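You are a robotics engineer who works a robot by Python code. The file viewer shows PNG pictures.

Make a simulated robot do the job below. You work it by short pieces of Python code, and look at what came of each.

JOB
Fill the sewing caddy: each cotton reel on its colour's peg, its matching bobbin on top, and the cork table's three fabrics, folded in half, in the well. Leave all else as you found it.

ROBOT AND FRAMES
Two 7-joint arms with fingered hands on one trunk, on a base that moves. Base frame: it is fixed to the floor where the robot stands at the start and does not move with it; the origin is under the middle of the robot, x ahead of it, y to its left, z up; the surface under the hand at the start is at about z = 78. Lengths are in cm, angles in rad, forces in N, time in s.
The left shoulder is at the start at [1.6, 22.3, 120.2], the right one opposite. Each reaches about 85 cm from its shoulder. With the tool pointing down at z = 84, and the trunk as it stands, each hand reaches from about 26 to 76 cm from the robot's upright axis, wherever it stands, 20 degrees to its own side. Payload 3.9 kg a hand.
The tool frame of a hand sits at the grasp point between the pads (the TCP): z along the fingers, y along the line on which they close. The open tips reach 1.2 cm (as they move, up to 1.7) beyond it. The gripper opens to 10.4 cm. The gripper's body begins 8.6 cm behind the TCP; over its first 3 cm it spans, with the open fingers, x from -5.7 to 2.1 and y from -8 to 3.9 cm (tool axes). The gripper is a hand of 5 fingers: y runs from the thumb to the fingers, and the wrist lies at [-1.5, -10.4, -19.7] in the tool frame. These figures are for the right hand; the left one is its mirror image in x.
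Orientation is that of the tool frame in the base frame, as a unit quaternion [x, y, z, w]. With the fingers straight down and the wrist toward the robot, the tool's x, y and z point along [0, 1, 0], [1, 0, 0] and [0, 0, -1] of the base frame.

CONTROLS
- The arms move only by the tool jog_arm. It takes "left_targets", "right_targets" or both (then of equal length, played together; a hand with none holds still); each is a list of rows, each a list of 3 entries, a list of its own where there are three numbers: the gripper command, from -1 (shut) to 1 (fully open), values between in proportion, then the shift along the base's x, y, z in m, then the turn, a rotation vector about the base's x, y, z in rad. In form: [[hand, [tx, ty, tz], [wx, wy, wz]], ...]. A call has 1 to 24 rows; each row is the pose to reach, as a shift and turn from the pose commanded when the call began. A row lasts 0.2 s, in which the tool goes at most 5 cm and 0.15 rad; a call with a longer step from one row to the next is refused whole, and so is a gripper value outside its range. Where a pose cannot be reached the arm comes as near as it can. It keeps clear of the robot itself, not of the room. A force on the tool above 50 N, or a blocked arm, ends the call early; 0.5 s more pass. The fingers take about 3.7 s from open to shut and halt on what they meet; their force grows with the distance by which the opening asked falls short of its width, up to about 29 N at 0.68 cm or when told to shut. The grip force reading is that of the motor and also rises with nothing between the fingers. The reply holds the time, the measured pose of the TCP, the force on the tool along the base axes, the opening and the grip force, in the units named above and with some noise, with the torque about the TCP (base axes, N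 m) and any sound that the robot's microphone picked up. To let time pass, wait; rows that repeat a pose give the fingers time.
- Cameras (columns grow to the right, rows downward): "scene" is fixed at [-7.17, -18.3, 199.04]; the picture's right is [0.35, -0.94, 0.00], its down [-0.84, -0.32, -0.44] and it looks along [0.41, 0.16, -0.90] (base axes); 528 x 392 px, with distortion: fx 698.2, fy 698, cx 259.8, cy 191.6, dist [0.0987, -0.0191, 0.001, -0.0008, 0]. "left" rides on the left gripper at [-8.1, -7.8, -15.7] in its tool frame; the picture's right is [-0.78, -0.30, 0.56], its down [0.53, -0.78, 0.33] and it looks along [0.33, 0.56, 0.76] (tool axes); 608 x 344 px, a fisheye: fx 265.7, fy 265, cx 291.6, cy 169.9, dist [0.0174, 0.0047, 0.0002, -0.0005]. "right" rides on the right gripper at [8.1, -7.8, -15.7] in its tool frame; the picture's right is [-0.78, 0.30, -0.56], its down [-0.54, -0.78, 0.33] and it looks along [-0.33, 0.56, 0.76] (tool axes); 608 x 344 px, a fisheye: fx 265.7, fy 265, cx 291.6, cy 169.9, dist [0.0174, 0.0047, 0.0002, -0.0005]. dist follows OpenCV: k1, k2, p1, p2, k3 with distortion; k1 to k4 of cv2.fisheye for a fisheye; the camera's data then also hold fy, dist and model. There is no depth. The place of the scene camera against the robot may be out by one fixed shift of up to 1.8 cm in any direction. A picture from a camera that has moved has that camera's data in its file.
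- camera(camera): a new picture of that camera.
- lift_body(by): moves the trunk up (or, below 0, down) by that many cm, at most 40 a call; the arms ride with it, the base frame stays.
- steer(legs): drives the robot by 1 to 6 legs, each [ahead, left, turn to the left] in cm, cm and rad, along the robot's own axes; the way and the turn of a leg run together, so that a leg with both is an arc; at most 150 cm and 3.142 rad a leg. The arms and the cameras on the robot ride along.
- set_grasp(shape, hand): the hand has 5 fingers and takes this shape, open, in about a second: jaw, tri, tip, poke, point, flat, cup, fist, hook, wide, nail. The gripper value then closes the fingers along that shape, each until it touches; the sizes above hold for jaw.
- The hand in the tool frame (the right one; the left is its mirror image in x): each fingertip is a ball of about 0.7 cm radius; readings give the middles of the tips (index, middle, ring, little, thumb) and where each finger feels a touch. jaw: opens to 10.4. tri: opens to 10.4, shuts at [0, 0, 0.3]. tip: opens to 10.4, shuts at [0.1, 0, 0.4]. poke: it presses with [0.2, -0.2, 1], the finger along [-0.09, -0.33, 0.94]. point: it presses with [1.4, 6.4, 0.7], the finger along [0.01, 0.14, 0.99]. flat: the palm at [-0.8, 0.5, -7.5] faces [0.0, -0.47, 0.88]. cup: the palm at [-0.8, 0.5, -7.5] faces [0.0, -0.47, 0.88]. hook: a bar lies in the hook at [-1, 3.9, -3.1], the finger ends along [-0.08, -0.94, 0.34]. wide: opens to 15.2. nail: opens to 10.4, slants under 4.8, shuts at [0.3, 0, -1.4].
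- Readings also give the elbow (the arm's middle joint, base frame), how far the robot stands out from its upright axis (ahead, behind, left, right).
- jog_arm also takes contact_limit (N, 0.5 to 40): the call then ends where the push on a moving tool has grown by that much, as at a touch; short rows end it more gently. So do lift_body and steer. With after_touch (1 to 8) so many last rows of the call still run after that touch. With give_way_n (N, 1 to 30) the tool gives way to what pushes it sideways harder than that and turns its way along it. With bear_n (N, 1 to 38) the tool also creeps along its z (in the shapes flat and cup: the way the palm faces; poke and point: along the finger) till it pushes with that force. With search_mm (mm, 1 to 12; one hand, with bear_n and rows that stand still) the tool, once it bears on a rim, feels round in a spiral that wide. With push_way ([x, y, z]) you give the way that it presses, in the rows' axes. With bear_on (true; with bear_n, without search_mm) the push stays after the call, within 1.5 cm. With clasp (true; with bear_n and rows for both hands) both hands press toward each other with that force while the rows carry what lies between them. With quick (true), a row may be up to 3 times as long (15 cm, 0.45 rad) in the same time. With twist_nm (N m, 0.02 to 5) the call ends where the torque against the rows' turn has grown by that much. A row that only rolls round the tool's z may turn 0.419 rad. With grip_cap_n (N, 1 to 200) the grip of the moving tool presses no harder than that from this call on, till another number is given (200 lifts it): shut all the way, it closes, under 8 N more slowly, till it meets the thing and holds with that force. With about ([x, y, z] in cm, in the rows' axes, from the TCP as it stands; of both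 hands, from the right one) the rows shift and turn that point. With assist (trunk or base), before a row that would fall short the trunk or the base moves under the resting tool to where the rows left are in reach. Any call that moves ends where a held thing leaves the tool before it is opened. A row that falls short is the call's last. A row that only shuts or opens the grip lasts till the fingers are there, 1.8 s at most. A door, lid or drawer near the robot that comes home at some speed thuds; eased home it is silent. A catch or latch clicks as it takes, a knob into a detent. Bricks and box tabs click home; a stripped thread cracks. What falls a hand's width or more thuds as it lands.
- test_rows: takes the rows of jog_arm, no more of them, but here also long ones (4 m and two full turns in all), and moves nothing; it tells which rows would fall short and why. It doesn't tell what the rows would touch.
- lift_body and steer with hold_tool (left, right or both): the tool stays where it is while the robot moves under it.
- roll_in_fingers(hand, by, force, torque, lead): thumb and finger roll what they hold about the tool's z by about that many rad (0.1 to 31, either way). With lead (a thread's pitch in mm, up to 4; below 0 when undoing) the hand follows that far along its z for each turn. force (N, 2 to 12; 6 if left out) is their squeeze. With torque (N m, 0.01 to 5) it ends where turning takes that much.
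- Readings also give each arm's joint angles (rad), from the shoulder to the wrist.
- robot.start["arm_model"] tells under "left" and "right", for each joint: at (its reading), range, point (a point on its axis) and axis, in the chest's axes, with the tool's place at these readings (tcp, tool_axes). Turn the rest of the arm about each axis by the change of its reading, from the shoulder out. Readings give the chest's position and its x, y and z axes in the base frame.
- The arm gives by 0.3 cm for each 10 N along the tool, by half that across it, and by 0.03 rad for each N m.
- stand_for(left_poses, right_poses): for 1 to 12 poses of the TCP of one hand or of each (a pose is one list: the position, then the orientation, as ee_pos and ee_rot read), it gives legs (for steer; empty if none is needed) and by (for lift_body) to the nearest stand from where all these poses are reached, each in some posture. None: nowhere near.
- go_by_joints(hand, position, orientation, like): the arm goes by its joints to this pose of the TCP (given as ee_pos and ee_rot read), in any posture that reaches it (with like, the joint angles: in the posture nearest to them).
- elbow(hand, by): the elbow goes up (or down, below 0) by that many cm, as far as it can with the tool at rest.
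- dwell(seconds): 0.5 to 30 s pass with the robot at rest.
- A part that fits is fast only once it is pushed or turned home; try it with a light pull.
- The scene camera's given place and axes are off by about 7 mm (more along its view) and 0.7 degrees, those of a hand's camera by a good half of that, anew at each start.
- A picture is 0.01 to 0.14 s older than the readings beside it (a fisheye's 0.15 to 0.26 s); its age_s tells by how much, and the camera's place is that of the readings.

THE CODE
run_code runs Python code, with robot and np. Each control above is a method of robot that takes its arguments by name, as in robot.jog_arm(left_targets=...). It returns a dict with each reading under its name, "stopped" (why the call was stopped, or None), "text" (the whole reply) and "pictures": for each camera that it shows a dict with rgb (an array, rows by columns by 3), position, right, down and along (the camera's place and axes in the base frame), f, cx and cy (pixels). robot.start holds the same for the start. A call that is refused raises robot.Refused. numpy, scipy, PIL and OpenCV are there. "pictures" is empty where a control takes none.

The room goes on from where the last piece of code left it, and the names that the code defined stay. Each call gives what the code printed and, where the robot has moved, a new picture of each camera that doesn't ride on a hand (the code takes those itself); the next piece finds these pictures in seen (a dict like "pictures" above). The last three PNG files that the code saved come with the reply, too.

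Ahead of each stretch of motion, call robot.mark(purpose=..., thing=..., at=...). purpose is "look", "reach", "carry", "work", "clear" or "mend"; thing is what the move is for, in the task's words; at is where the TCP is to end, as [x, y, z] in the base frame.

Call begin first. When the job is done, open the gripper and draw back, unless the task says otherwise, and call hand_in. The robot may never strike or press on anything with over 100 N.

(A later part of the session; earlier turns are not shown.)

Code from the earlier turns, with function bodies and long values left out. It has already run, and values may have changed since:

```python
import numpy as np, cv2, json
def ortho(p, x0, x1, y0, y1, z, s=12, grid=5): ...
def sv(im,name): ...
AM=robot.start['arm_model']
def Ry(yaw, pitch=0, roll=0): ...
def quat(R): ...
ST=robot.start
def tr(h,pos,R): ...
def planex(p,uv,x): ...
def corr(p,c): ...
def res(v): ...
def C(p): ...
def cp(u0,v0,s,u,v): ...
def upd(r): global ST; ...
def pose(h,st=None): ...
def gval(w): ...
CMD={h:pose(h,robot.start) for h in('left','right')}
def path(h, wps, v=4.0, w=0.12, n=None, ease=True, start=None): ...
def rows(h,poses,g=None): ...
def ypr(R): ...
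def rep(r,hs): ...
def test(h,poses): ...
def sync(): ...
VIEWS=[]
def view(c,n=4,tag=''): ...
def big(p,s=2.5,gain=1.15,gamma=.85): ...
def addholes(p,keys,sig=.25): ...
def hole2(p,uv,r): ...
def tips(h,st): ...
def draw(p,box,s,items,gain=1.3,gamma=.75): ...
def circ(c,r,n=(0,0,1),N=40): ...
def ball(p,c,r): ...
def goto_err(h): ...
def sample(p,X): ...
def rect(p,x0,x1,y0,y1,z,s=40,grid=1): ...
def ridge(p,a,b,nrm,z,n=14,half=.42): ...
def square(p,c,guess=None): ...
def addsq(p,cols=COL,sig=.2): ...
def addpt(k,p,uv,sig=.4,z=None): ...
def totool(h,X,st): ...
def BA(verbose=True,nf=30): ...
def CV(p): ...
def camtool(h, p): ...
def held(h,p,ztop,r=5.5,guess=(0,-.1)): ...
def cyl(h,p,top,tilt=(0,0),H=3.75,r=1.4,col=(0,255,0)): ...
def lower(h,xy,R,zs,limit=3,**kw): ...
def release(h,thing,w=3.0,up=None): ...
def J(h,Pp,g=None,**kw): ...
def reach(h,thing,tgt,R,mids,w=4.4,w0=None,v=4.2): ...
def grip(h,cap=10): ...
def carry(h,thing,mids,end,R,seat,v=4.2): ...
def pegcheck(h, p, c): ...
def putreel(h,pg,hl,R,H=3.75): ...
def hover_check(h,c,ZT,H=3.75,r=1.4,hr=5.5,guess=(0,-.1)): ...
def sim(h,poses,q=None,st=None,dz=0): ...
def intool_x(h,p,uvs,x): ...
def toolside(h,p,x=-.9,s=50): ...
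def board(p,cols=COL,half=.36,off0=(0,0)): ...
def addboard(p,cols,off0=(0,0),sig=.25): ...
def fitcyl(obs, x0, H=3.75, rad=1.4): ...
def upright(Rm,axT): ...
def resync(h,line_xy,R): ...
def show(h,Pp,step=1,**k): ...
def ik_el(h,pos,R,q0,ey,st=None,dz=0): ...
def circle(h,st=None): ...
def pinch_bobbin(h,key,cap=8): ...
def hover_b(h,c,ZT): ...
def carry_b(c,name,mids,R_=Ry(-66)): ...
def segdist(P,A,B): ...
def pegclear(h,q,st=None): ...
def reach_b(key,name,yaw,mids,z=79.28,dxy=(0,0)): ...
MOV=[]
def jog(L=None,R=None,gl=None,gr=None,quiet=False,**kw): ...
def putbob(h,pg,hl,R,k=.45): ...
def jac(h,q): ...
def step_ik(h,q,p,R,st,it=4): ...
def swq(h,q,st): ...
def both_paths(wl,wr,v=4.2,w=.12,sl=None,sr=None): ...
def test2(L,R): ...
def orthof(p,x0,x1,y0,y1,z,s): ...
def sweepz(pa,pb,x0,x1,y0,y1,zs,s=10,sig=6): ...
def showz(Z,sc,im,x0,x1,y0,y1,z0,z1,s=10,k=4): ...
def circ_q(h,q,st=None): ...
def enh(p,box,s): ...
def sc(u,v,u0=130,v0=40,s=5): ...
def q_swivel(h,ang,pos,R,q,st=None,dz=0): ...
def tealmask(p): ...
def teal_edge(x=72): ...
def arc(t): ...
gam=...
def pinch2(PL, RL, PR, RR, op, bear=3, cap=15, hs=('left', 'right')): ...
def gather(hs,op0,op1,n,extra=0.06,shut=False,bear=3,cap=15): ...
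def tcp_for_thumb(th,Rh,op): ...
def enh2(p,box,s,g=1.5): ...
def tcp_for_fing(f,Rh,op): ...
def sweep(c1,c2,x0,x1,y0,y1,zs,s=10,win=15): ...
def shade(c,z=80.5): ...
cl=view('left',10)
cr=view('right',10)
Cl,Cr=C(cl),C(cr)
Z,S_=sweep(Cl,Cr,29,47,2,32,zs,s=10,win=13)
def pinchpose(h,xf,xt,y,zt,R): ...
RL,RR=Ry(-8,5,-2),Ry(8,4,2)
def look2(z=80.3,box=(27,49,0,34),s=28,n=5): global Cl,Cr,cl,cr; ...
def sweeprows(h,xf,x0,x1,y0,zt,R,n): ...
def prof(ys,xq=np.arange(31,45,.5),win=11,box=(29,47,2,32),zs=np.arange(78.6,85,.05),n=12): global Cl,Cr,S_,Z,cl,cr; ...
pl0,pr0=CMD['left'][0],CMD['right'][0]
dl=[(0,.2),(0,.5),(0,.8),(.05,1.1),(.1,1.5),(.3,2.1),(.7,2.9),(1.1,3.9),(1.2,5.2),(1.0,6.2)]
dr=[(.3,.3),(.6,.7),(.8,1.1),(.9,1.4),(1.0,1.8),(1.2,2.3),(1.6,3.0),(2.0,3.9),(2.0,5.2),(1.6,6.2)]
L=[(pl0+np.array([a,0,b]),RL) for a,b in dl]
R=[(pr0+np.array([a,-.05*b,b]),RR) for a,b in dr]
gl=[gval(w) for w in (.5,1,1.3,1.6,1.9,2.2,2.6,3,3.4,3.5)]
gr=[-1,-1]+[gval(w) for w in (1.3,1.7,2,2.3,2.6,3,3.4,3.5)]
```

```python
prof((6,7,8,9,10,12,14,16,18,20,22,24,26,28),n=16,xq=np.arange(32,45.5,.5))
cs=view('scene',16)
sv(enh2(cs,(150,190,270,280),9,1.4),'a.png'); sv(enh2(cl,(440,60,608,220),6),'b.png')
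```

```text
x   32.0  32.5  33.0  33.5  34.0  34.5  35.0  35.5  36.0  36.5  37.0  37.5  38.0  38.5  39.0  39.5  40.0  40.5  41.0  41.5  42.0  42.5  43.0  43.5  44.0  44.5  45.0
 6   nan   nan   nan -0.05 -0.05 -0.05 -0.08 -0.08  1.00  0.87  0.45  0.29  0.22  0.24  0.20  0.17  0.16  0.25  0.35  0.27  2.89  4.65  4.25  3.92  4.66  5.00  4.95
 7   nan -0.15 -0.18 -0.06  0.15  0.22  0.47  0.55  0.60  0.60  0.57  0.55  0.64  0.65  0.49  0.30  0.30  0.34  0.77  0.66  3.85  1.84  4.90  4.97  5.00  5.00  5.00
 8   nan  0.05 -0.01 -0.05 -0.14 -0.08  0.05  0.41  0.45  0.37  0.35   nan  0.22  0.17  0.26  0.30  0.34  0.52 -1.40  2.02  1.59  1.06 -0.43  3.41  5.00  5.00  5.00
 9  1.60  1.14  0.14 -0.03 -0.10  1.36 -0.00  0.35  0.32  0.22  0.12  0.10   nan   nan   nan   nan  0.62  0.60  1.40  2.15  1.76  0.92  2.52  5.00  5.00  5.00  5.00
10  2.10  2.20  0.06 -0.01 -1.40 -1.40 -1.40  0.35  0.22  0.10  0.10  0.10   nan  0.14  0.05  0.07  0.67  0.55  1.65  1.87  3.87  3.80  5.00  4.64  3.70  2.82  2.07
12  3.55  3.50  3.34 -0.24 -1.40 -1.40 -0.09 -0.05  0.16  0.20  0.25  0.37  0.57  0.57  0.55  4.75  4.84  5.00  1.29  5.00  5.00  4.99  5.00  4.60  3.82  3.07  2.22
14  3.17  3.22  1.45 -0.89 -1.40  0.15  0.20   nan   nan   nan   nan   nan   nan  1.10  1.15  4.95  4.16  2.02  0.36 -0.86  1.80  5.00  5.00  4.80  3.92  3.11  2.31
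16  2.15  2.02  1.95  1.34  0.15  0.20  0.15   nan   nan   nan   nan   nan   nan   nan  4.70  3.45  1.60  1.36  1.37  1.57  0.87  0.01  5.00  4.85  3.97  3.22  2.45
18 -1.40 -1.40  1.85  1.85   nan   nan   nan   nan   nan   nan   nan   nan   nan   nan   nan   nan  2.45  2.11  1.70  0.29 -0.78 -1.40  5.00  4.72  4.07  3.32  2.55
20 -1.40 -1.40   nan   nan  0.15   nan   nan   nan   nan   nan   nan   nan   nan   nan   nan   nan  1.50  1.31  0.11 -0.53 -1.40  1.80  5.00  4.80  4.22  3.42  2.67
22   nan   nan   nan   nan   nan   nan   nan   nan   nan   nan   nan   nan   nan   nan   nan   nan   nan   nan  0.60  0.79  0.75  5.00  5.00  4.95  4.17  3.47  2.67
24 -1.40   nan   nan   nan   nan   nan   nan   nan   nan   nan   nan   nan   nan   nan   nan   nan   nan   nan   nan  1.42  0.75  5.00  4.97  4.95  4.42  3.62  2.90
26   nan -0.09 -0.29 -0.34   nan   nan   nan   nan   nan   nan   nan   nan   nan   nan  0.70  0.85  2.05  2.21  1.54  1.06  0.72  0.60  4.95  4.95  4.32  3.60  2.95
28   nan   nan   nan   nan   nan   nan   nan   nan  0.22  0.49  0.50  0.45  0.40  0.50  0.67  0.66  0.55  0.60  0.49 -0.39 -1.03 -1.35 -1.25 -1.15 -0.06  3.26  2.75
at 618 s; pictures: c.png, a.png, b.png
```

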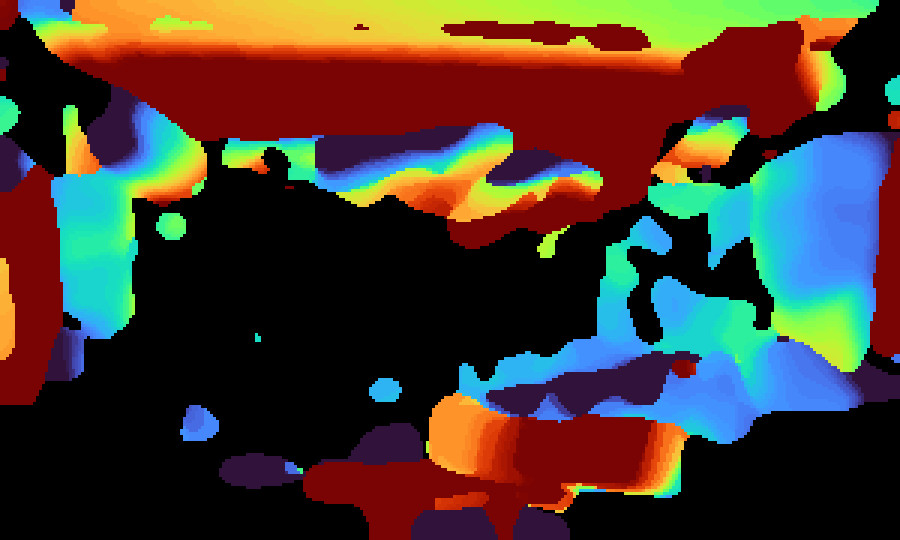

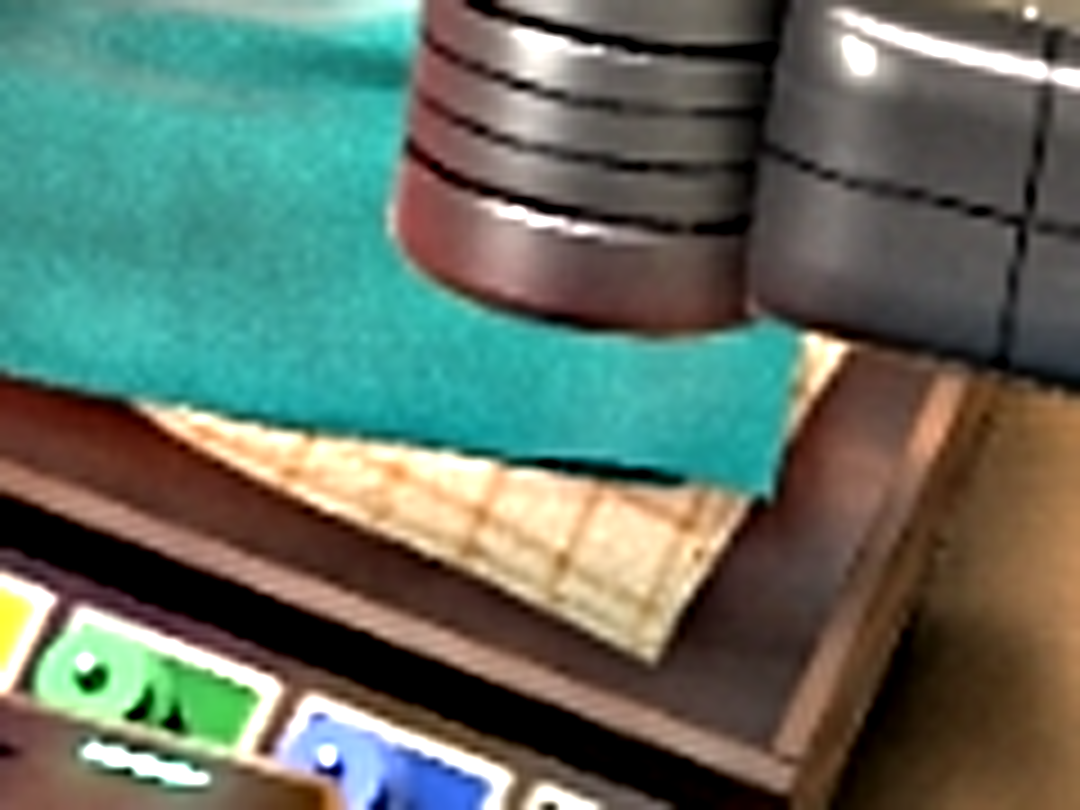

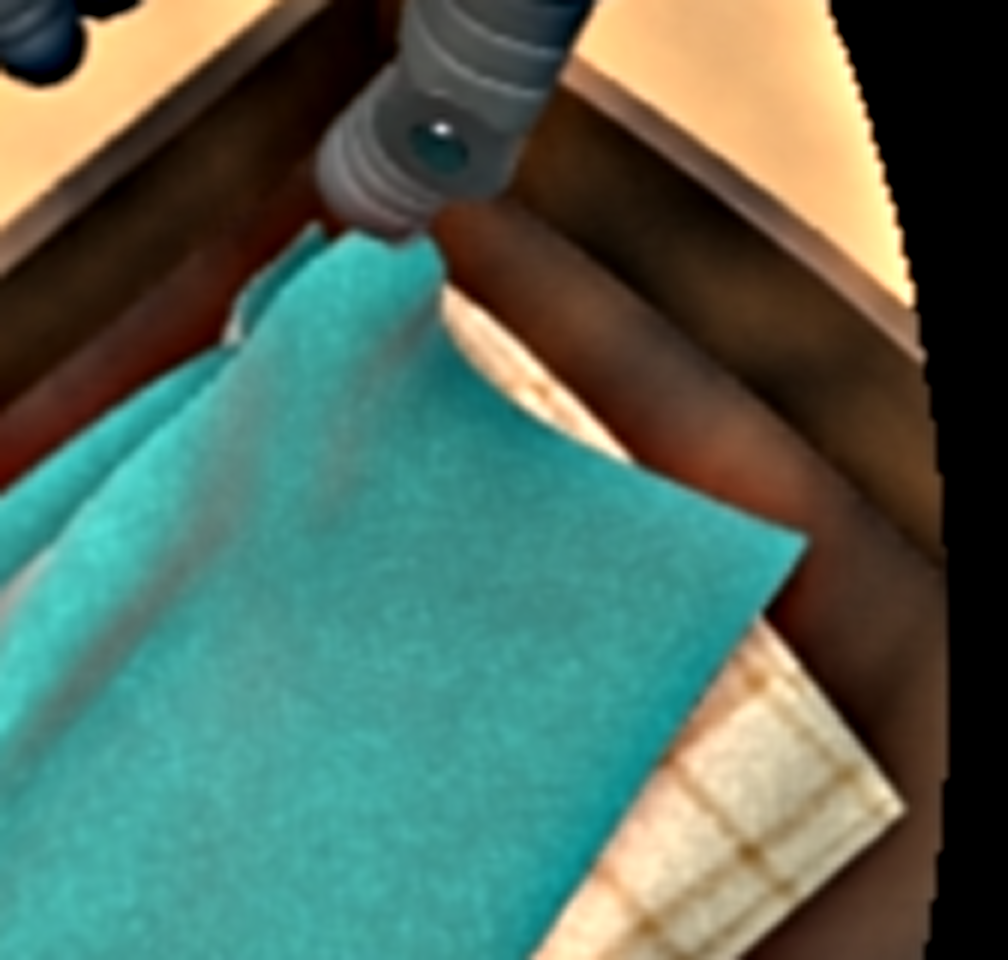

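```python
Cs=C(cs)
sv(gam(ortho(Cs,15,52,-44,4,78.2,20,5)),'a.png')
# older scene views showing the whole pink fabric
idx=[i for i,v in enumerate(VIEWS) if v['name']=='scene']; print(idx[:5],len(idx))
sv(gam(ortho(C(VIEWS[idx[0]]),15,52,-44,4,78.2,20,5)),'b.png')
qR=np.array(ST['right_joint angles']); qL=np.array(ST['left_joint angles'])
print(AM['right']['range']); print(AM['left']['range'])
print('now',circ_q('right',qR),circle('right')[-1],circle('left')[-1])
for pos,Rm in [((43.4,8.5,92),RR),((40,-5,92),Ry(8,2,1)),((36,-20,88),Ry(8,2,1)),((34.3,-33.3,79.5),Ry(8,1,1)),((34.3,-30,79.5),Ry(8,1,1)),((34.3,-25,79.5),Ry(8,1,1)),((38,-30,90),Ry(8,1,1)),((46,-25,95),Ry(8,1,1))]:
    for a in (0,10,20,30):
        q,e,sw,E=q_swivel('right',a,pos,Rm,qR); print(pos,a,'err %.2f sw %.0f'%(e,sw),E.round(1),q.round(2),'peg %.1f'%pegclear('right',q))
```

```text
[6, 29, 70, 75, 94] 55
[[-1.15192, 2.96706], [-0.40143, 2.56563], [-2.56563, 2.56563], [0.03491, 2.51327], [-2.86234, 2.86234], [-2.00713, 2.00713], [-3.00197, 3.00197]]
[[-1.15192, 2.96706], [-0.40143, 2.56563], [-2.56563, 2.56563], [0.03491, 2.51327], [-2.86234, 2.86234], [-2.00713, 2.00713], [-3.00197, 3.00197]]
now (np.float64(-25.6), 81) 81.27003319889873 76.70291102133481
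(43.4, 8.5, 92) 0 err 0.00 sw -0 [ 14.2 -11.   92. ] [ 0.39 -0.31 -0.66  1.83 -0.35 -1.66  0.45] peg 12.1
(43.4, 8.5, 92) 10 err 0.00 sw 10 [ 17.  -14.   92.4] [ 0.48 -0.21 -0.75  1.83 -0.23 -1.7   0.58] peg 13.0
(43.4, 8.5, 92) 20 err 0.00 sw 20 [ 19.8 -16.9  93.4] [ 0.58 -0.12 -0.85  1.83 -0.11 -1.73  0.73] peg 14.4
(43.4, 8.5, 92) 30 err 0.00 sw 30 [ 22.6 -19.4  95.1] [ 0.68 -0.03 -0.96  1.83  0.01 -1.73  0.87] peg 16.1
(40, -5, 92) 0 err 0.00 sw 0 [ 10.8 -17.5  89.1] [ 0.25 -0.12 -0.45  2.2  -0.19 -1.8   0.22] peg 17.9
(40, -5, 92) 10 err 0.00 sw 10 [ 13.  -21.7  89.5] [ 0.32  0.02 -0.53  2.2  -0.08 -1.82  0.38] peg 19.6
(40, -5, 92) 20 err 0.00 sw 20 [ 15.4 -25.6  90.6] [ 0.41  0.14 -0.63  2.2   0.02 -1.83  0.55] peg 21.2
(40, -5, 92) 30 err 0.00 sw 30 [ 17.8 -29.2  92.5] [ 0.5   0.26 -0.74  2.2   0.13 -1.81  0.71] peg 22.6
(36, -20, 88) 0 err 0.00 sw -0 [  2.4 -22.2  87.4] [-0.01 -0.    0.05  2.39  0.14 -1.68 -0.13] peg 26.4
(36, -20, 88) 10 err 0.00 sw 10 [  2.4 -27.1  87.8] [-0.02  0.15 -0.02  2.39  0.2  -1.65  0.04] peg 28.3
(36, -20, 88) 20 err 0.00 sw 20 [  2.7 -31.9  88.9] [-0.01  0.31 -0.11  2.39  0.26 -1.62  0.2 ] peg 29.6
(36, -20, 88) 30 err 0.00 sw 30 [  3.5 -36.4  90.8] [ 0.02  0.46 -0.19  2.39  0.32 -1.57  0.36] peg 30.0
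(34.3, -33.3, 79.5) 0 err 0.00 sw 0 [  0.4 -21.3  87.4] [-0.07 -0.06  0.58  2.13  0.43 -1.51 -0.62] peg 28.3
(34.3, -33.3, 79.5) 10 err 0.00 sw 10 [ -1.9 -25.3  87.8] [-0.14  0.07  0.48  2.13  0.49 -1.44 -0.48] peg 32.8
(34.3, -33.3, 79.5) 20 err 0.00 sw 20 [ -3.7 -29.5  88.7] [-0.2   0.2   0.4   2.13  0.54 -1.36 -0.34] peg 35.7
(34.3, -33.3, 79.5) 30 err 0.00 sw 30 [ -5.  -33.6  90.2] [-0.26  0.34  0.32  2.13  0.58 -1.28 -0.2 ] peg 37.2
(34.3, -30, 79.5) 0 err 0.00 sw 0 [ -1.2 -20.7  87.6] [-0.12 -0.07  0.46  2.18  0.37 -1.47 -0.53] peg 29.0
(34.3, -30, 79.5) 10 err 0.00 sw 10 [ -3.  -25.   87.9] [-0.18  0.06  0.37  2.18  0.42 -1.41 -0.38] peg 32.0
(34.3, -30, 79.5) 20 err 0.00 sw 20 [ -4.4 -29.4  88.8] [-0.23  0.21  0.29  2.18  0.46 -1.34 -0.24] peg 33.8
(34.3, -30, 79.5) 30 err 0.00 sw 30 [ -5.2 -33.8  90.3] [-0.26  0.35  0.2   2.18  0.49 -1.26 -0.09] peg 34.5
(34.3, -25, 79.5) 0 err 0.00 sw 0 [ -3.2 -20.8  87.8] [-0.19 -0.06  0.27  2.23  0.27 -1.41 -0.37] peg 27.9
(34.3, -25, 79.5) 10 err 0.00 sw 10 [ -4.2 -25.4  88.1] [-0.22  0.09  0.18  2.23  0.3  -1.36 -0.21] peg 29.3
(34.3, -25, 79.5) 20 err 0.00 sw 20 [ -4.7 -30.   89. ] [-0.24  0.24  0.09  2.23  0.33 -1.31 -0.05] peg 29.9
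(34.3, -25, 79.5) 30 err 0.00 sw 30 [ -4.5 -34.6  90.5] [-0.25  0.39  0.01  2.23  0.35 -1.26  0.11] peg 30.0
(38, -30, 90) 0 err 0.00 sw 0 [  7.9 -24.8  88.1] [ 0.16  0.06  0.4   2.27  0.35 -1.82 -0.35] peg 26.5
(38, -30, 90) 10 err 0.00 sw 10 [  6.1 -29.3  88.5] [ 0.1   0.2   0.33  2.27  0.45 -1.76 -0.19] peg 31.3
(38, -30, 90) 20 err 0.00 sw 20 [  4.7 -33.7  89.7] [ 0.06  0.35  0.25  2.27  0.53 -1.68 -0.05] peg 36.0
(38, -30, 90) 30 err 0.00 sw 30 [  3.6 -38.   91.6] [ 0.02  0.49  0.18  2.27  0.6  -1.6   0.09] peg 38.2
(46, -25, 95) 0 err 0.00 sw 0 [ 16.6 -24.9  91.2] [ 0.44  0.07  0.17  2.1   0.22 -1.88 -0.18] peg 23.5
(46, -25, 95) 10 err 0.00 sw 10 [ 15.8 -29.3  91.5] [ 0.42  0.22  0.07  2.1   0.34 -1.83 -0.02] peg 28.0
(46, -25, 95) 20 err 0.00 sw 20 [ 15.2 -33.7  92.7] [ 0.42  0.36 -0.02  2.1   0.45 -1.77  0.13] peg 32.5
(46, -25, 95) 30 err 0.00 sw 30 [ 14.8 -37.8  94.6] [ 0.43  0.51 -0.13  2.1   0.55 -1.7   0.26] peg 36.6
at 618 s; pictures: a.png, b.png
```

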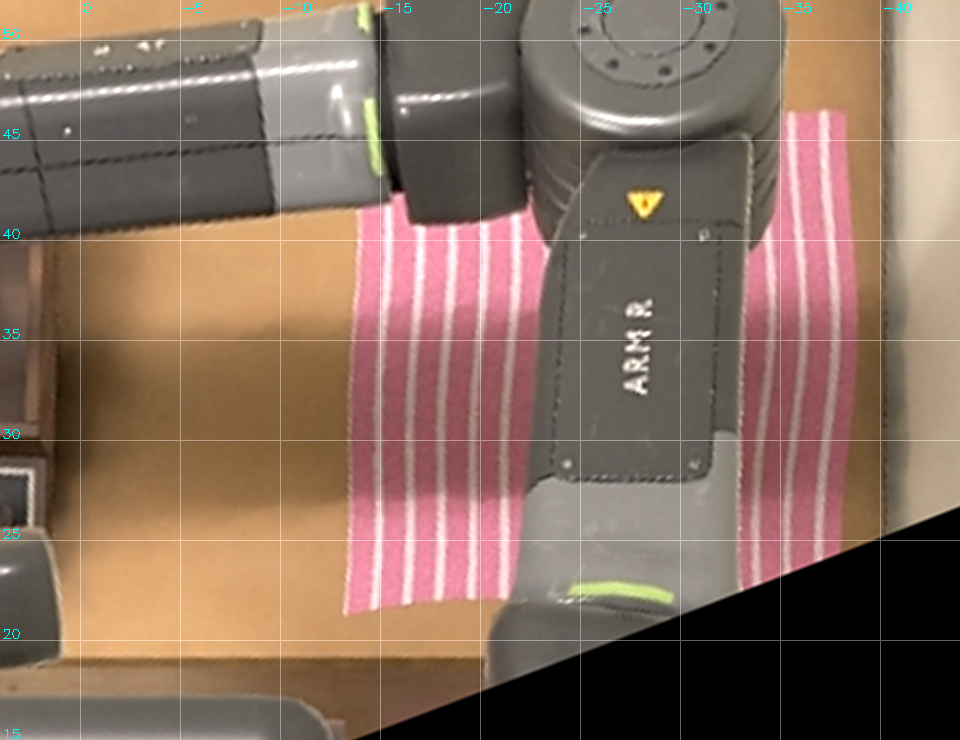

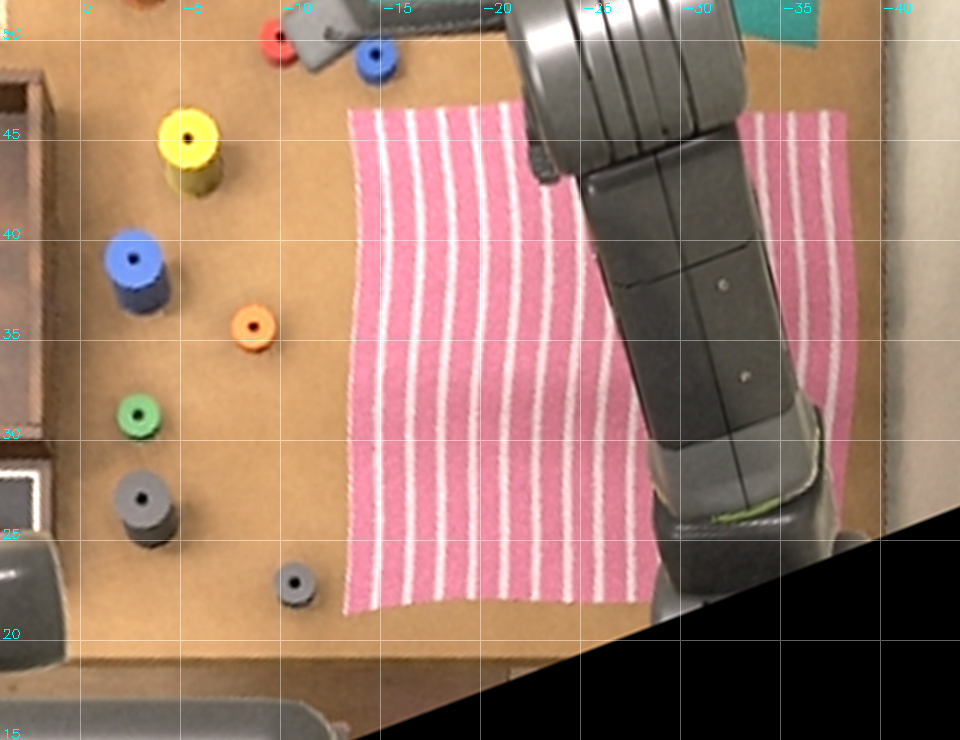

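```python
for s0,L,R,kw,s1 in MOV:
    if not(500<s1['time_s']<590): continue
    o=[]
    for h,Pp in(('left',L),('right',R)):
        if Pp is None: continue
        p,Rm=pose(h,s1)
        if p[2]<82: 
            T=tips(h,s1); o.append('%s n%d cmdz%.2f p%s ypr%s op%.1f gf%.0f Fz%.1f iz%.2f mz%.2f tz%.2f'%(h[0],len(Pp),Pp[-1][0][2],p.round(2).tolist(),ypr(Rm).tolist(),s1[h+'_opening'],s1[h+'_gripper_force'],s1[h+'_force'][2],T[0,2],T[1,2],T[4,2]))
    if o: print(s1['time_s'],{k:v for k,v in kw.items()},(s1['stopped'] or '')[:40]); [print('     ',a) for a in o]
PL,PR=Ry(-9,0.5,-2),Ry(9,0.5,1)
wl=[((42.5,15,89),Ry(-8,4,-2)),((38,-4,88),Ry(-9,2,-2)),((34.8,-14.5,84.5),PL),((34.3,-16.3,81),PL)]
s=show('left',path('left',wl),2); print([round(pegclear('left',a[2]),1) for a in s])
```

```text
505.5 {} 
      l n14 cmdz80.30 p[55.32, 18.88, 80.18] ypr[-7.3, -1.8, -2.2] op0.4 gf15 Fz0.7 iz79.76 mz79.80 tz80.16
      r n14 cmdz80.30 p[55.34, 0.37, 80.21] ypr[6.6, -2.0, 1.9] op0.0 gf15 Fz0.1 iz79.94 mz79.58 tz79.79
510.9 {} 
      l n6 cmdz79.95 p[59.1, 19.84, 79.76] ypr[6.0, -8.6, -1.1] op1.8 gf0 Fz0.5 iz79.10 mz79.13 tz79.79
      r n6 cmdz79.84 p[64.51, 3.27, 79.75] ypr[18.4, -6.2, 1.2] op3.4 gf0 Fz0.2 iz79.13 mz79.07 tz79.65
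512.5 {'bear_n': 5, 'push_way': [0, 0, -1], 'bear_on': True} 
      l n5 cmdz79.95 p[59.19, 19.88, 79.49] ypr[6.0, -8.3, -1.2] op1.9 gf0 Fz4.6 iz78.87 mz78.83 tz79.51
      r n5 cmdz79.84 p[64.55, 3.26, 79.41] ypr[18.8, -5.8, 1.2] op3.4 gf0 Fz5.6 iz78.81 mz78.74 tz79.30
515.5 {'bear_n': 5, 'push_way': [0, 0, -1], 'bear_on': True} 
      l n8 cmdz79.49 p[64.74, 21.77, 79.59] ypr[5.9, -9.1, -1.6] op1.9 gf0 Fz5.5 iz78.95 mz78.93 tz79.63
516.9 {'bear_n': 5, 'push_way': [0, 0, -1], 'bear_on': True} 
      l n4 cmdz79.62 p[64.03, 21.69, 79.66] ypr[5.1, -7.1, -1.1] op3.6 gf0 Fz5.6 iz78.92 mz78.94 tz79.67
518.4 {'bear_n': 5, 'push_way': [0, 0, -1], 'bear_on': True} 
      l n5 cmdz79.66 p[61.55, 21.51, 79.62] ypr[5.1, -6.6, -1.4] op3.4 gf0 Fz4.1 iz78.91 mz78.95 tz79.61
      r n5 cmdz79.41 p[62.03, 2.52, 79.44] ypr[18.8, -5.8, 1.2] op3.5 gf0 Fz4.0 iz78.84 mz78.81 tz79.41
520.7 {'grip_cap_n': 15} 
      l n8 cmdz80.25 p[61.14, 20.6, 80.02] ypr[4.8, 1.1, 0.0] op4.0 gf0 Fz0.2 iz79.73 mz79.73 tz79.68
      r n8 cmdz79.67 p[62.28, 2.62, 79.53] ypr[17.2, 0.4, 1.3] op0.0 gf15 Fz2.4 iz79.25 mz79.04 tz79.06
522.4 {'bear_n': 5, 'push_way': [0, 0, -1], 'bear_on': True} 
      l n6 cmdz80.07 p[61.17, 20.49, 79.36] ypr[4.8, 1.1, 0.0] op4.0 gf0 Fz5.8 iz79.07 mz79.07 tz78.97
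525.8 {'grip_cap_n': 15} 
      l n4 cmdz79.29 p[61.18, 20.57, 79.27] ypr[4.9, -0.2, -0.5] op0.0 gf15 Fz5.5 iz78.91 mz78.98 tz79.04
567.3 {} 
      l n17 cmdz81.00 p[68.53, 23.98, 80.98] ypr[-6.1, 6.1, -2.1] op0.0 gf15 Fz0.3 iz80.64 mz80.67 tz80.62
      r n17 cmdz81.00 p[68.08, 5.53, 80.9] ypr[6.2, 7.4, 2.0] op0.0 gf15 Fz0.4 iz80.57 mz80.50 tz80.36
573.2 {} 
      l n4 cmdz79.80 p[62.67, 23.29, 79.86] ypr[-1.8, -0.2, -0.5] op4.0 gf0 Fz0.2 iz79.43 mz79.46 tz79.61
      r n4 cmdz79.70 p[63.99, 5.17, 79.69] ypr[9.1, 0.3, 0.5] op3.9 gf0 Fz1.0 iz79.34 mz79.30 tz79.40
574.9 {'bear_n': 5, 'push_way': [0, 0, -1], 'bear_on': True} 
      l n5 cmdz79.80 p[62.68, 23.26, 79.29] ypr[-1.8, 0.3, -0.5] op4.1 gf0 Fz4.8 iz78.88 mz79.03 tz79.01
      r n5 cmdz79.70 p[64.02, 5.22, 79.2] ypr[9.1, 0.3, 0.5] op4.0 gf0 Fz2.6 iz78.85 mz78.81 tz78.91
578.0 {'grip_cap_n': 15} 
      l n3 cmdz79.24 p[62.66, 23.24, 79.27] ypr[-1.8, 0.1, -0.6] op0.2 gf15 Fz5.7 iz78.84 mz79.07 tz79.15
      r n3 cmdz79.08 p[63.96, 5.27, 79.13] ypr[9.1, 0.8, 0.5] op0.0 gf15 Fz3.0 iz78.84 mz78.80 tz78.93
579.7 {} 
      l n6 cmdz80.17 p[62.45, 23.14, 79.85] ypr[-2.2, 7.8, -1.0] op2.8 gf0 Fz0.1 iz79.74 mz79.75 tz79.23
580.8 {'bear_n': 5, 'push_way': [0, 0, -1], 'bear_on': True} 
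      l n5 cmdz79.85 p[62.48, 23.13, 79.59] ypr[-2.3, 7.8, -1.0] op2.9 gf0 Fz5.6 iz79.48 mz79.49 tz78.97
582.4 {'bear_n': 5, 'push_way': [0, 0, -1], 'bear_on': True} 
      l n5 cmdz79.59 p[64.46, 23.21, 79.54] ypr[-1.9, 7.7, -0.8] op2.5 gf0 Fz2.0 iz79.42 mz79.44 tz79.04
584.1 {'grip_cap_n': 15} 
      l n7 cmdz79.55 p[63.74, 23.2, 79.52] ypr[-1.9, 3.1, -0.8] op0.0 gf16 Fz0.2 iz79.13 mz79.06 tz78.99
left hand would fall short: row 5, 6, 7, 8, 9, 10, 11, 12, 13 (row 5: the arm would meet the other arm; short by 0.6 cm and 0.0 rad; another posture o err 0.0 min y 17.6 min z 97.1 [[11.0, 50.0, 105.0], [16.0, 46.0, 102.0], [20.0, 40.0, 99.0], [23.0, 33.0, 98.0], [25.0, 26.0, 97.0], [26.0, 20.0, 98.0], [25.0, 18.0, 97.0]] [ 0.81 -0.09 -1.51  1.64  0.14 -1.61  1.42]
[np.float64(16.3), np.float64(16.0), np.float64(15.1), np.float64(13.5), np.float64(11.3), np.float64(8.3), np.float64(6.3), np.float64(5.1), np.float64(5.0), np.float64(5.7), np.float64(6.2), np.float64(5.4), np.float64(5.1)]
at 618 s; pictures: scene
```

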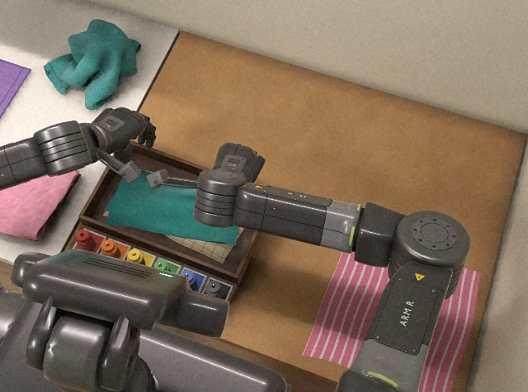

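```python
for pos in [(41,10,89),(38,-4,88),(36,-10,87),(34.3,-16.3,79.3),(40,-10,92),(46,0,97)]:
    o=[]
    for a in (30,40,50,60,70,80,90):
        q,e,sw,E=q_swivel('left',a,pos,PL,qL); o.append('%d:%s e%.1f pc%.1f'%(sw,E.round(0).astype(int).tolist(),e,pegclear('left',q)))
    print(pos,' | '.join(o))
print([round(circ_q('left',a[2])[1]) for a in s])
# how the left swivel drifted in earlier long moves
for s0,L,R,kw,s1 in MOV:
    if L is not None and len(L)>=8:
        print(s1['time_s'],len(L),pose('left',s0)[0].round(0),pose('left',s1)[0].round(0),'sw %.0f -> %.0f'%(circle('left',s0)[-1],circle('left',s1)[-1]), ('R %.0f -> %.0f'%(circle('right',s0)[-1],circle('right',s1)[-1]),pose('right',s0)[0].round(0).tolist(),pose('right',s1)[0].round(0).tolist()) if R is not None else '')
```

```text
(41, 10, 89) 30:[14, 33, 92] e0.0 pc6.0 | 40:[16, 36, 94] e0.0 pc7.4 | 50:[18, 39, 97] e0.0 pc9.9 | 60:[20, 41, 101] e0.0 pc13.2 | 70:[22, 43, 105] e0.0 pc16.1 | 79:[24, 43, 109] e0.0 pc18.6 | 89:[26, 43, 113] e0.0 pc18.9
(38, -4, 88) 29:[19, 24, 92] e0.0 pc2.4 | 40:[22, 27, 95] e0.0 pc3.3 | 50:[25, 28, 98] e0.0 pc5.4 | 59:[27, 29, 101] e0.0 pc8.9 | 70:[30, 30, 105] e0.0 pc13.1 | 79:[32, 30, 109] e0.0 pc17.4 | 90:[33, 29, 113] e0.0 pc17.8
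(36, -10, 87) 30:[20, 20, 93] e0.0 pc2.4 | 40:[23, 22, 95] e0.0 pc3.4 | 50:[26, 23, 98] e0.0 pc5.7 | 59:[28, 24, 101] e0.0 pc9.2 | 69:[31, 24, 105] e0.0 pc13.2 | 79:[32, 23, 109] e0.0 pc17.1 | 90:[34, 22, 113] e0.0 pc18.0
(34.3, -16.3, 79.3) 29:[18, 16, 92] e0.0 pc3.3 | 40:[21, 17, 94] e0.0 pc3.1 | 49:[24, 18, 97] e0.0 pc4.5 | 60:[27, 18, 99] e0.0 pc7.1 | 69:[29, 17, 102] e0.0 pc10.4 | 79:[30, 16, 105] e0.0 pc12.0 | 89:[32, 15, 109] e0.0 pc13.4
(40, -10, 92) 30:[23, 18, 95] e0.0 pc3.3 | 40:[25, 20, 98] e0.0 pc5.3 | 50:[28, 22, 100] e0.0 pc8.5 | 60:[30, 23, 104] e0.0 pc12.1 | 70:[32, 24, 107] e0.0 pc16.1 | 79:[33, 24, 111] e0.0 pc20.2 | 90:[34, 24, 115] e0.0 pc22.9
(46, 0, 97) 29:[25, 24, 97] e0.0 pc4.6 | 40:[27, 27, 99] e0.0 pc7.2 | 50:[28, 29, 102] e0.0 pc10.3 | 59:[30, 32, 106] e0.0 pc14.1 | 70:[31, 33, 110] e0.0 pc18.3 | 79:[32, 34, 114] e0.0 pc22.6 | 90:[32, 34, 118] e0.0 pc26.9
[73, 69, 64, 60, 57, 54, 52, 50, 48, 51, 52, 51, 51]
158.4 12 [35. -9. 79.] [25. 24. 87.] sw 42 -> 105 
166.0 14 [25. 24. 85.] [31. -3. 79.] sw 103 -> 34 
170.6 9 [31. -3. 79.] [25. 14. 87.] sw 34 -> 74 
179.1 16 [25. 14. 85.] [ 49. -15.  79.] sw 74 -> 59 
183.9 11 [ 49. -15.  79.] [25.  9. 87.] sw 59 -> 76 
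190.8 12 [25.  9. 85.] [ 23. -11.  79.] sw 75 -> 42 
202.8 15 [25.  4. 85.] [63. 26. 80.] sw 67 -> 67 ('R 25 -> 51', [62.0, -24.0, 98.0], [63.0, 7.0, 80.0])
231.0 8 [63. 26. 88.] [63. 26. 80.] sw 66 -> 67 ('R 62 -> 73', [63.0, 7.0, 88.0], [63.0, 7.0, 80.0])
245.2 8 [58. 26. 80.] [53. 26. 79.] sw 70 -> 73 
252.7 13 [53. 26. 79.] [65. 26. 80.] sw 73 -> 64 
307.1 14 [56. 26. 97.] [65. 26. 80.] sw 66 -> 65 ('R 79 -> 74', [56.0, 7.0, 97.0], [65.0, 7.0, 80.0])
332.6 8 [65. 26. 80.] [63. 26. 82.] sw 65 -> 63 
344.9 12 [62. 25. 80.] [64. 26. 79.] sw 63 -> 63 
348.0 13 [64. 26. 79.] [56. 26. 97.] sw 63 -> 64 ('R 74 -> 80', [65.0, 7.0, 80.0], [56.0, 8.0, 97.0])
374.6 12 [56. 26. 97.] [33. 26. 93.] sw 64 -> 86 ('R 80 -> 79', [56.0, 8.0, 97.0], [32.0, 8.0, 94.0])
385.6 10 [33. 26. 93.] [42. 26. 82.] sw 86 -> 80 ('R 79 -> 83', [32.0, 8.0, 94.0], [42.0, 8.0, 83.0])
398.3 8 [42. 26. 82.] [42. 26. 93.] sw 80 -> 78 ('R 83 -> 83', [42.0, 8.0, 83.0], [42.0, 8.0, 93.0])
424.2 9 [42. 26. 93.] [62.  6. 85.] sw 78 -> 57 ('R 37 -> 38', [69.0, -10.0, 79.0], [63.0, -12.0, 85.0])
428.3 10 [62.  5. 79.] [63.  5. 79.] sw 57 -> 57 ('R 38 -> 38', [62.0, -12.0, 79.0], [63.0, -12.0, 79.0])
447.8 8 [66.  4. 80.] [65.  4. 79.] sw 56 -> 56 ('R 37 -> 37', [60.0, -12.0, 79.0], [61.0, -12.0, 79.0])
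470.0 8 [63.  8. 88.] [56. 19. 97.] sw 56 -> 61 ('R 35 -> 38', [62.0, -11.0, 88.0], [56.0, 0.0, 97.0])
474.9 13 [56. 19. 97.] [32. 26. 92.] sw 61 -> 88 ('R 38 -> 79', [56.0, 0.0, 97.0], [31.0, 7.0, 92.0])
478.9 10 [32. 26. 92.] [41. 26. 83.] sw 88 -> 80 ('R 79 -> 84', [31.0, 7.0, 92.0], [40.0, 7.0, 83.0])
484.0 9 [42. 26. 81.] [43. 26. 92.] sw 80 -> 77 ('R 83 -> 85', [40.0, 8.0, 81.0], [41.0, 8.0, 92.0])
488.0 8 [41. 26. 82.] [41. 26. 82.] sw 82 -> 81 ('R 84 -> 84', [39.0, 9.0, 81.0], [40.0, 9.0, 81.0])
501.6 16 [40. 26. 86.] [65. 19. 96.] sw 83 -> 57 ('R 85 -> 84', [40.0, 9.0, 86.0], [65.0, 0.0, 96.0])
505.5 14 [65. 19. 96.] [55. 19. 80.] sw 57 -> 62 ('R 84 -> 83', [65.0, 0.0, 96.0], [55.0, 0.0, 80.0])
508.7 10 [55. 19. 80.] [58. 22. 88.] sw 62 -> 61 ('R 83 -> 81', [55.0, 0.0, 80.0], [63.0, 3.0, 88.0])
515.5 8 [59. 20. 79.] [65. 22. 80.] sw 59 -> 56 
520.7 8 [62. 22. 80.] [61. 21. 80.] sw 58 -> 59 ('R 78 -> 78', [62.0, 3.0, 79.0], [62.0, 3.0, 80.0])
542.6 10 [61. 21. 84.] [ 53.  26. 106.] sw 58 -> 58 ('R 77 -> 79', [62.0, 2.0, 84.0], [53.0, 8.0, 106.0])
567.3 17 [ 53.  26. 106.] [69. 24. 81.] sw 58 -> 56 ('R 79 -> 77', [53.0, 8.0, 106.0], [68.0, 6.0, 81.0])
571.3 10 [69. 24. 81.] [63. 23. 84.] sw 56 -> 59 ('R 77 -> 79', [68.0, 6.0, 81.0], [64.0, 5.0, 84.0])
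588.3 9 [63. 24. 84.] [55. 26. 98.] sw 58 -> 61 ('R 78 -> 79', [63.0, 5.0, 85.0], [55.0, 7.0, 98.0])
593.0 11 [55. 26. 98.] [33. 26. 93.] sw 61 -> 85 ('R 79 -> 78', [55.0, 7.0, 98.0], [33.0, 8.0, 93.0])
595.9 10 [33. 26. 93.] [43. 26. 83.] sw 85 -> 78 ('R 78 -> 83', [33.0, 8.0, 93.0], [43.0, 8.0, 83.0])
600.2 11 [43. 26. 83.] [43. 26. 93.] sw 78 -> 77 ('R 83 -> 83', [43.0, 8.0, 83.0], [43.0, 8.0, 93.0])
618.0 10 [42. 26. 81.] [43. 26. 87.] sw 78 -> 77 ('R 80 -> 81', [42.0, 9.0, 81.0], [43.0, 9.0, 87.0])
at 618 s; pictures: none, as the robot has not moved
```

```python
robot.mark(purpose='reach',thing='pink fabric',at=[34.3,-17.5,79.5])
r=upd(robot.elbow(hand='right',by=-20)); rep(r,['right']); print(circle('right')[-1], r['text'][:200])
```

```text
right pos [43.43, 8.55, 87.46] ypr [7.9 3.9 2. ] F [-1.3, -0.1, 0.1] open 3.35 gf 0.1 elb [17.4, -17.6, 91.8] q [0.487, -0.098, -0.855, 1.778, -0.164, -1.6, 0.728]
  t 619.9 stopped: None {'right hand out of reach, approached as far as the arm can': 'row 1', 'stops so far': 1} chest [-2.33, 0.22, 120.24]
17.368895656288807 time_s: 619.9
left_ee_pos: [43.37, 25.87, 87.43]
left_ee_rot: [0.753, 0.656, 0.017, 0.046]
left_force: [0.3, 0.3, -0.2]
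left_torque: [-0.07, 0.02, -0.04]
left_opening: 3.38
left_gripper_force: 0.1
lef
at 620 s; pictures: scene
```

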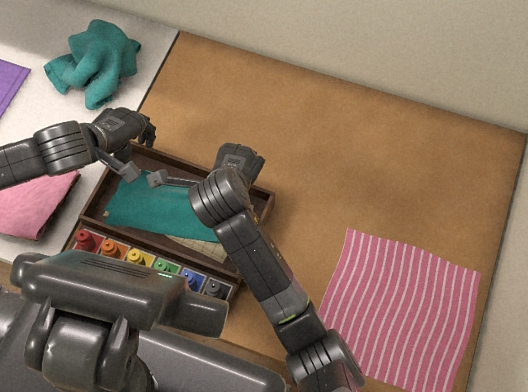

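```python
cs=view('scene',8); Cs=C(cs); sv(gam(ortho(Cs,15,52,-44,4,78.2,20,5)),'a.png'); PINK0=cs
RP=Ry(2,0.4,0.5)
full=path('right',[((41,-3,87),Ry(6,2.5,1.5)),((36.5,-13.5,84.5),Ry(3,1,.8)),((34.3,-17.5,80.0),RP)],v=4.7)
print(len(full),[p[0].round(1).tolist() for p in full])
for k,(p,Rm) in enumerate(full):
    print(k,[ (a,round(q_swivel('right',a,p,Rm,np.array(ST['right_joint angles']))[3][1],1)) for a in (10,20,25,30)])
r=jog(R=full[:3],gr=[gval(w) for w in (4,4.6,5.2)]); print(circle('right')[-1])
```

```text
8 [[43.1, 6.2, 87.4], [42.3, 2.0, 87.3], [41.2, -2.2, 87.1], [39.9, -6.2, 86.6], [38.2, -10.1, 85.8], [36.4, -13.7, 84.4], [34.9, -16.5, 81.5], [34.3, -17.5, 80.0]]
0 [(10, np.float64(-16.8)), (20, np.float64(-19.7)), (25, np.float64(-21.0)), (30, np.float64(-22.2))]
1 [(10, np.float64(-19.3)), (20, np.float64(-22.5)), (25, np.float64(-24.0)), (30, np.float64(-25.3))]
2 [(10, np.float64(-21.6)), (20, np.float64(-25.1)), (25, np.float64(-26.8)), (30, np.float64(-28.3))]
3 [(10, np.float64(-23.7)), (20, np.float64(-27.5)), (25, np.float64(-29.3)), (30, np.float64(-31.0))]
4 [(10, np.float64(-25.5)), (20, np.float64(-29.6)), (25, np.float64(-31.5)), (30, np.float64(-33.4))]
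5 [(10, np.float64(-26.8)), (20, np.float64(-31.2)), (25, np.float64(-33.2)), (30, np.float64(-35.2))]
6 [(10, np.float64(-27.4)), (20, np.float64(-31.9)), (25, np.float64(-34.0)), (30, np.float64(-36.0))]
7 [(10, np.float64(-27.5)), (20, np.float64(-32.0)), (25, np.float64(-34.1)), (30, np.float64(-36.1))]
right pos [41.16, -2.14, 87.09] ypr [6.1 2.8 1.6] F [-0.9, -0.4, 0.1] open 4.99 gf 0.1 elb [16.9, -28.7, 91.9] q [0.476, 0.244, -0.855, 2.065, 0.035, -1.658, 0.82]
  t 620.9 stopped: None {"right joints allow a turn about the tool's z of": [0.698, -4.189], 'stops so far': 1} chest [-2.35, 0.13, 120.2]
30.99277839223761
at 621 s; pictures: scene, a.png
```

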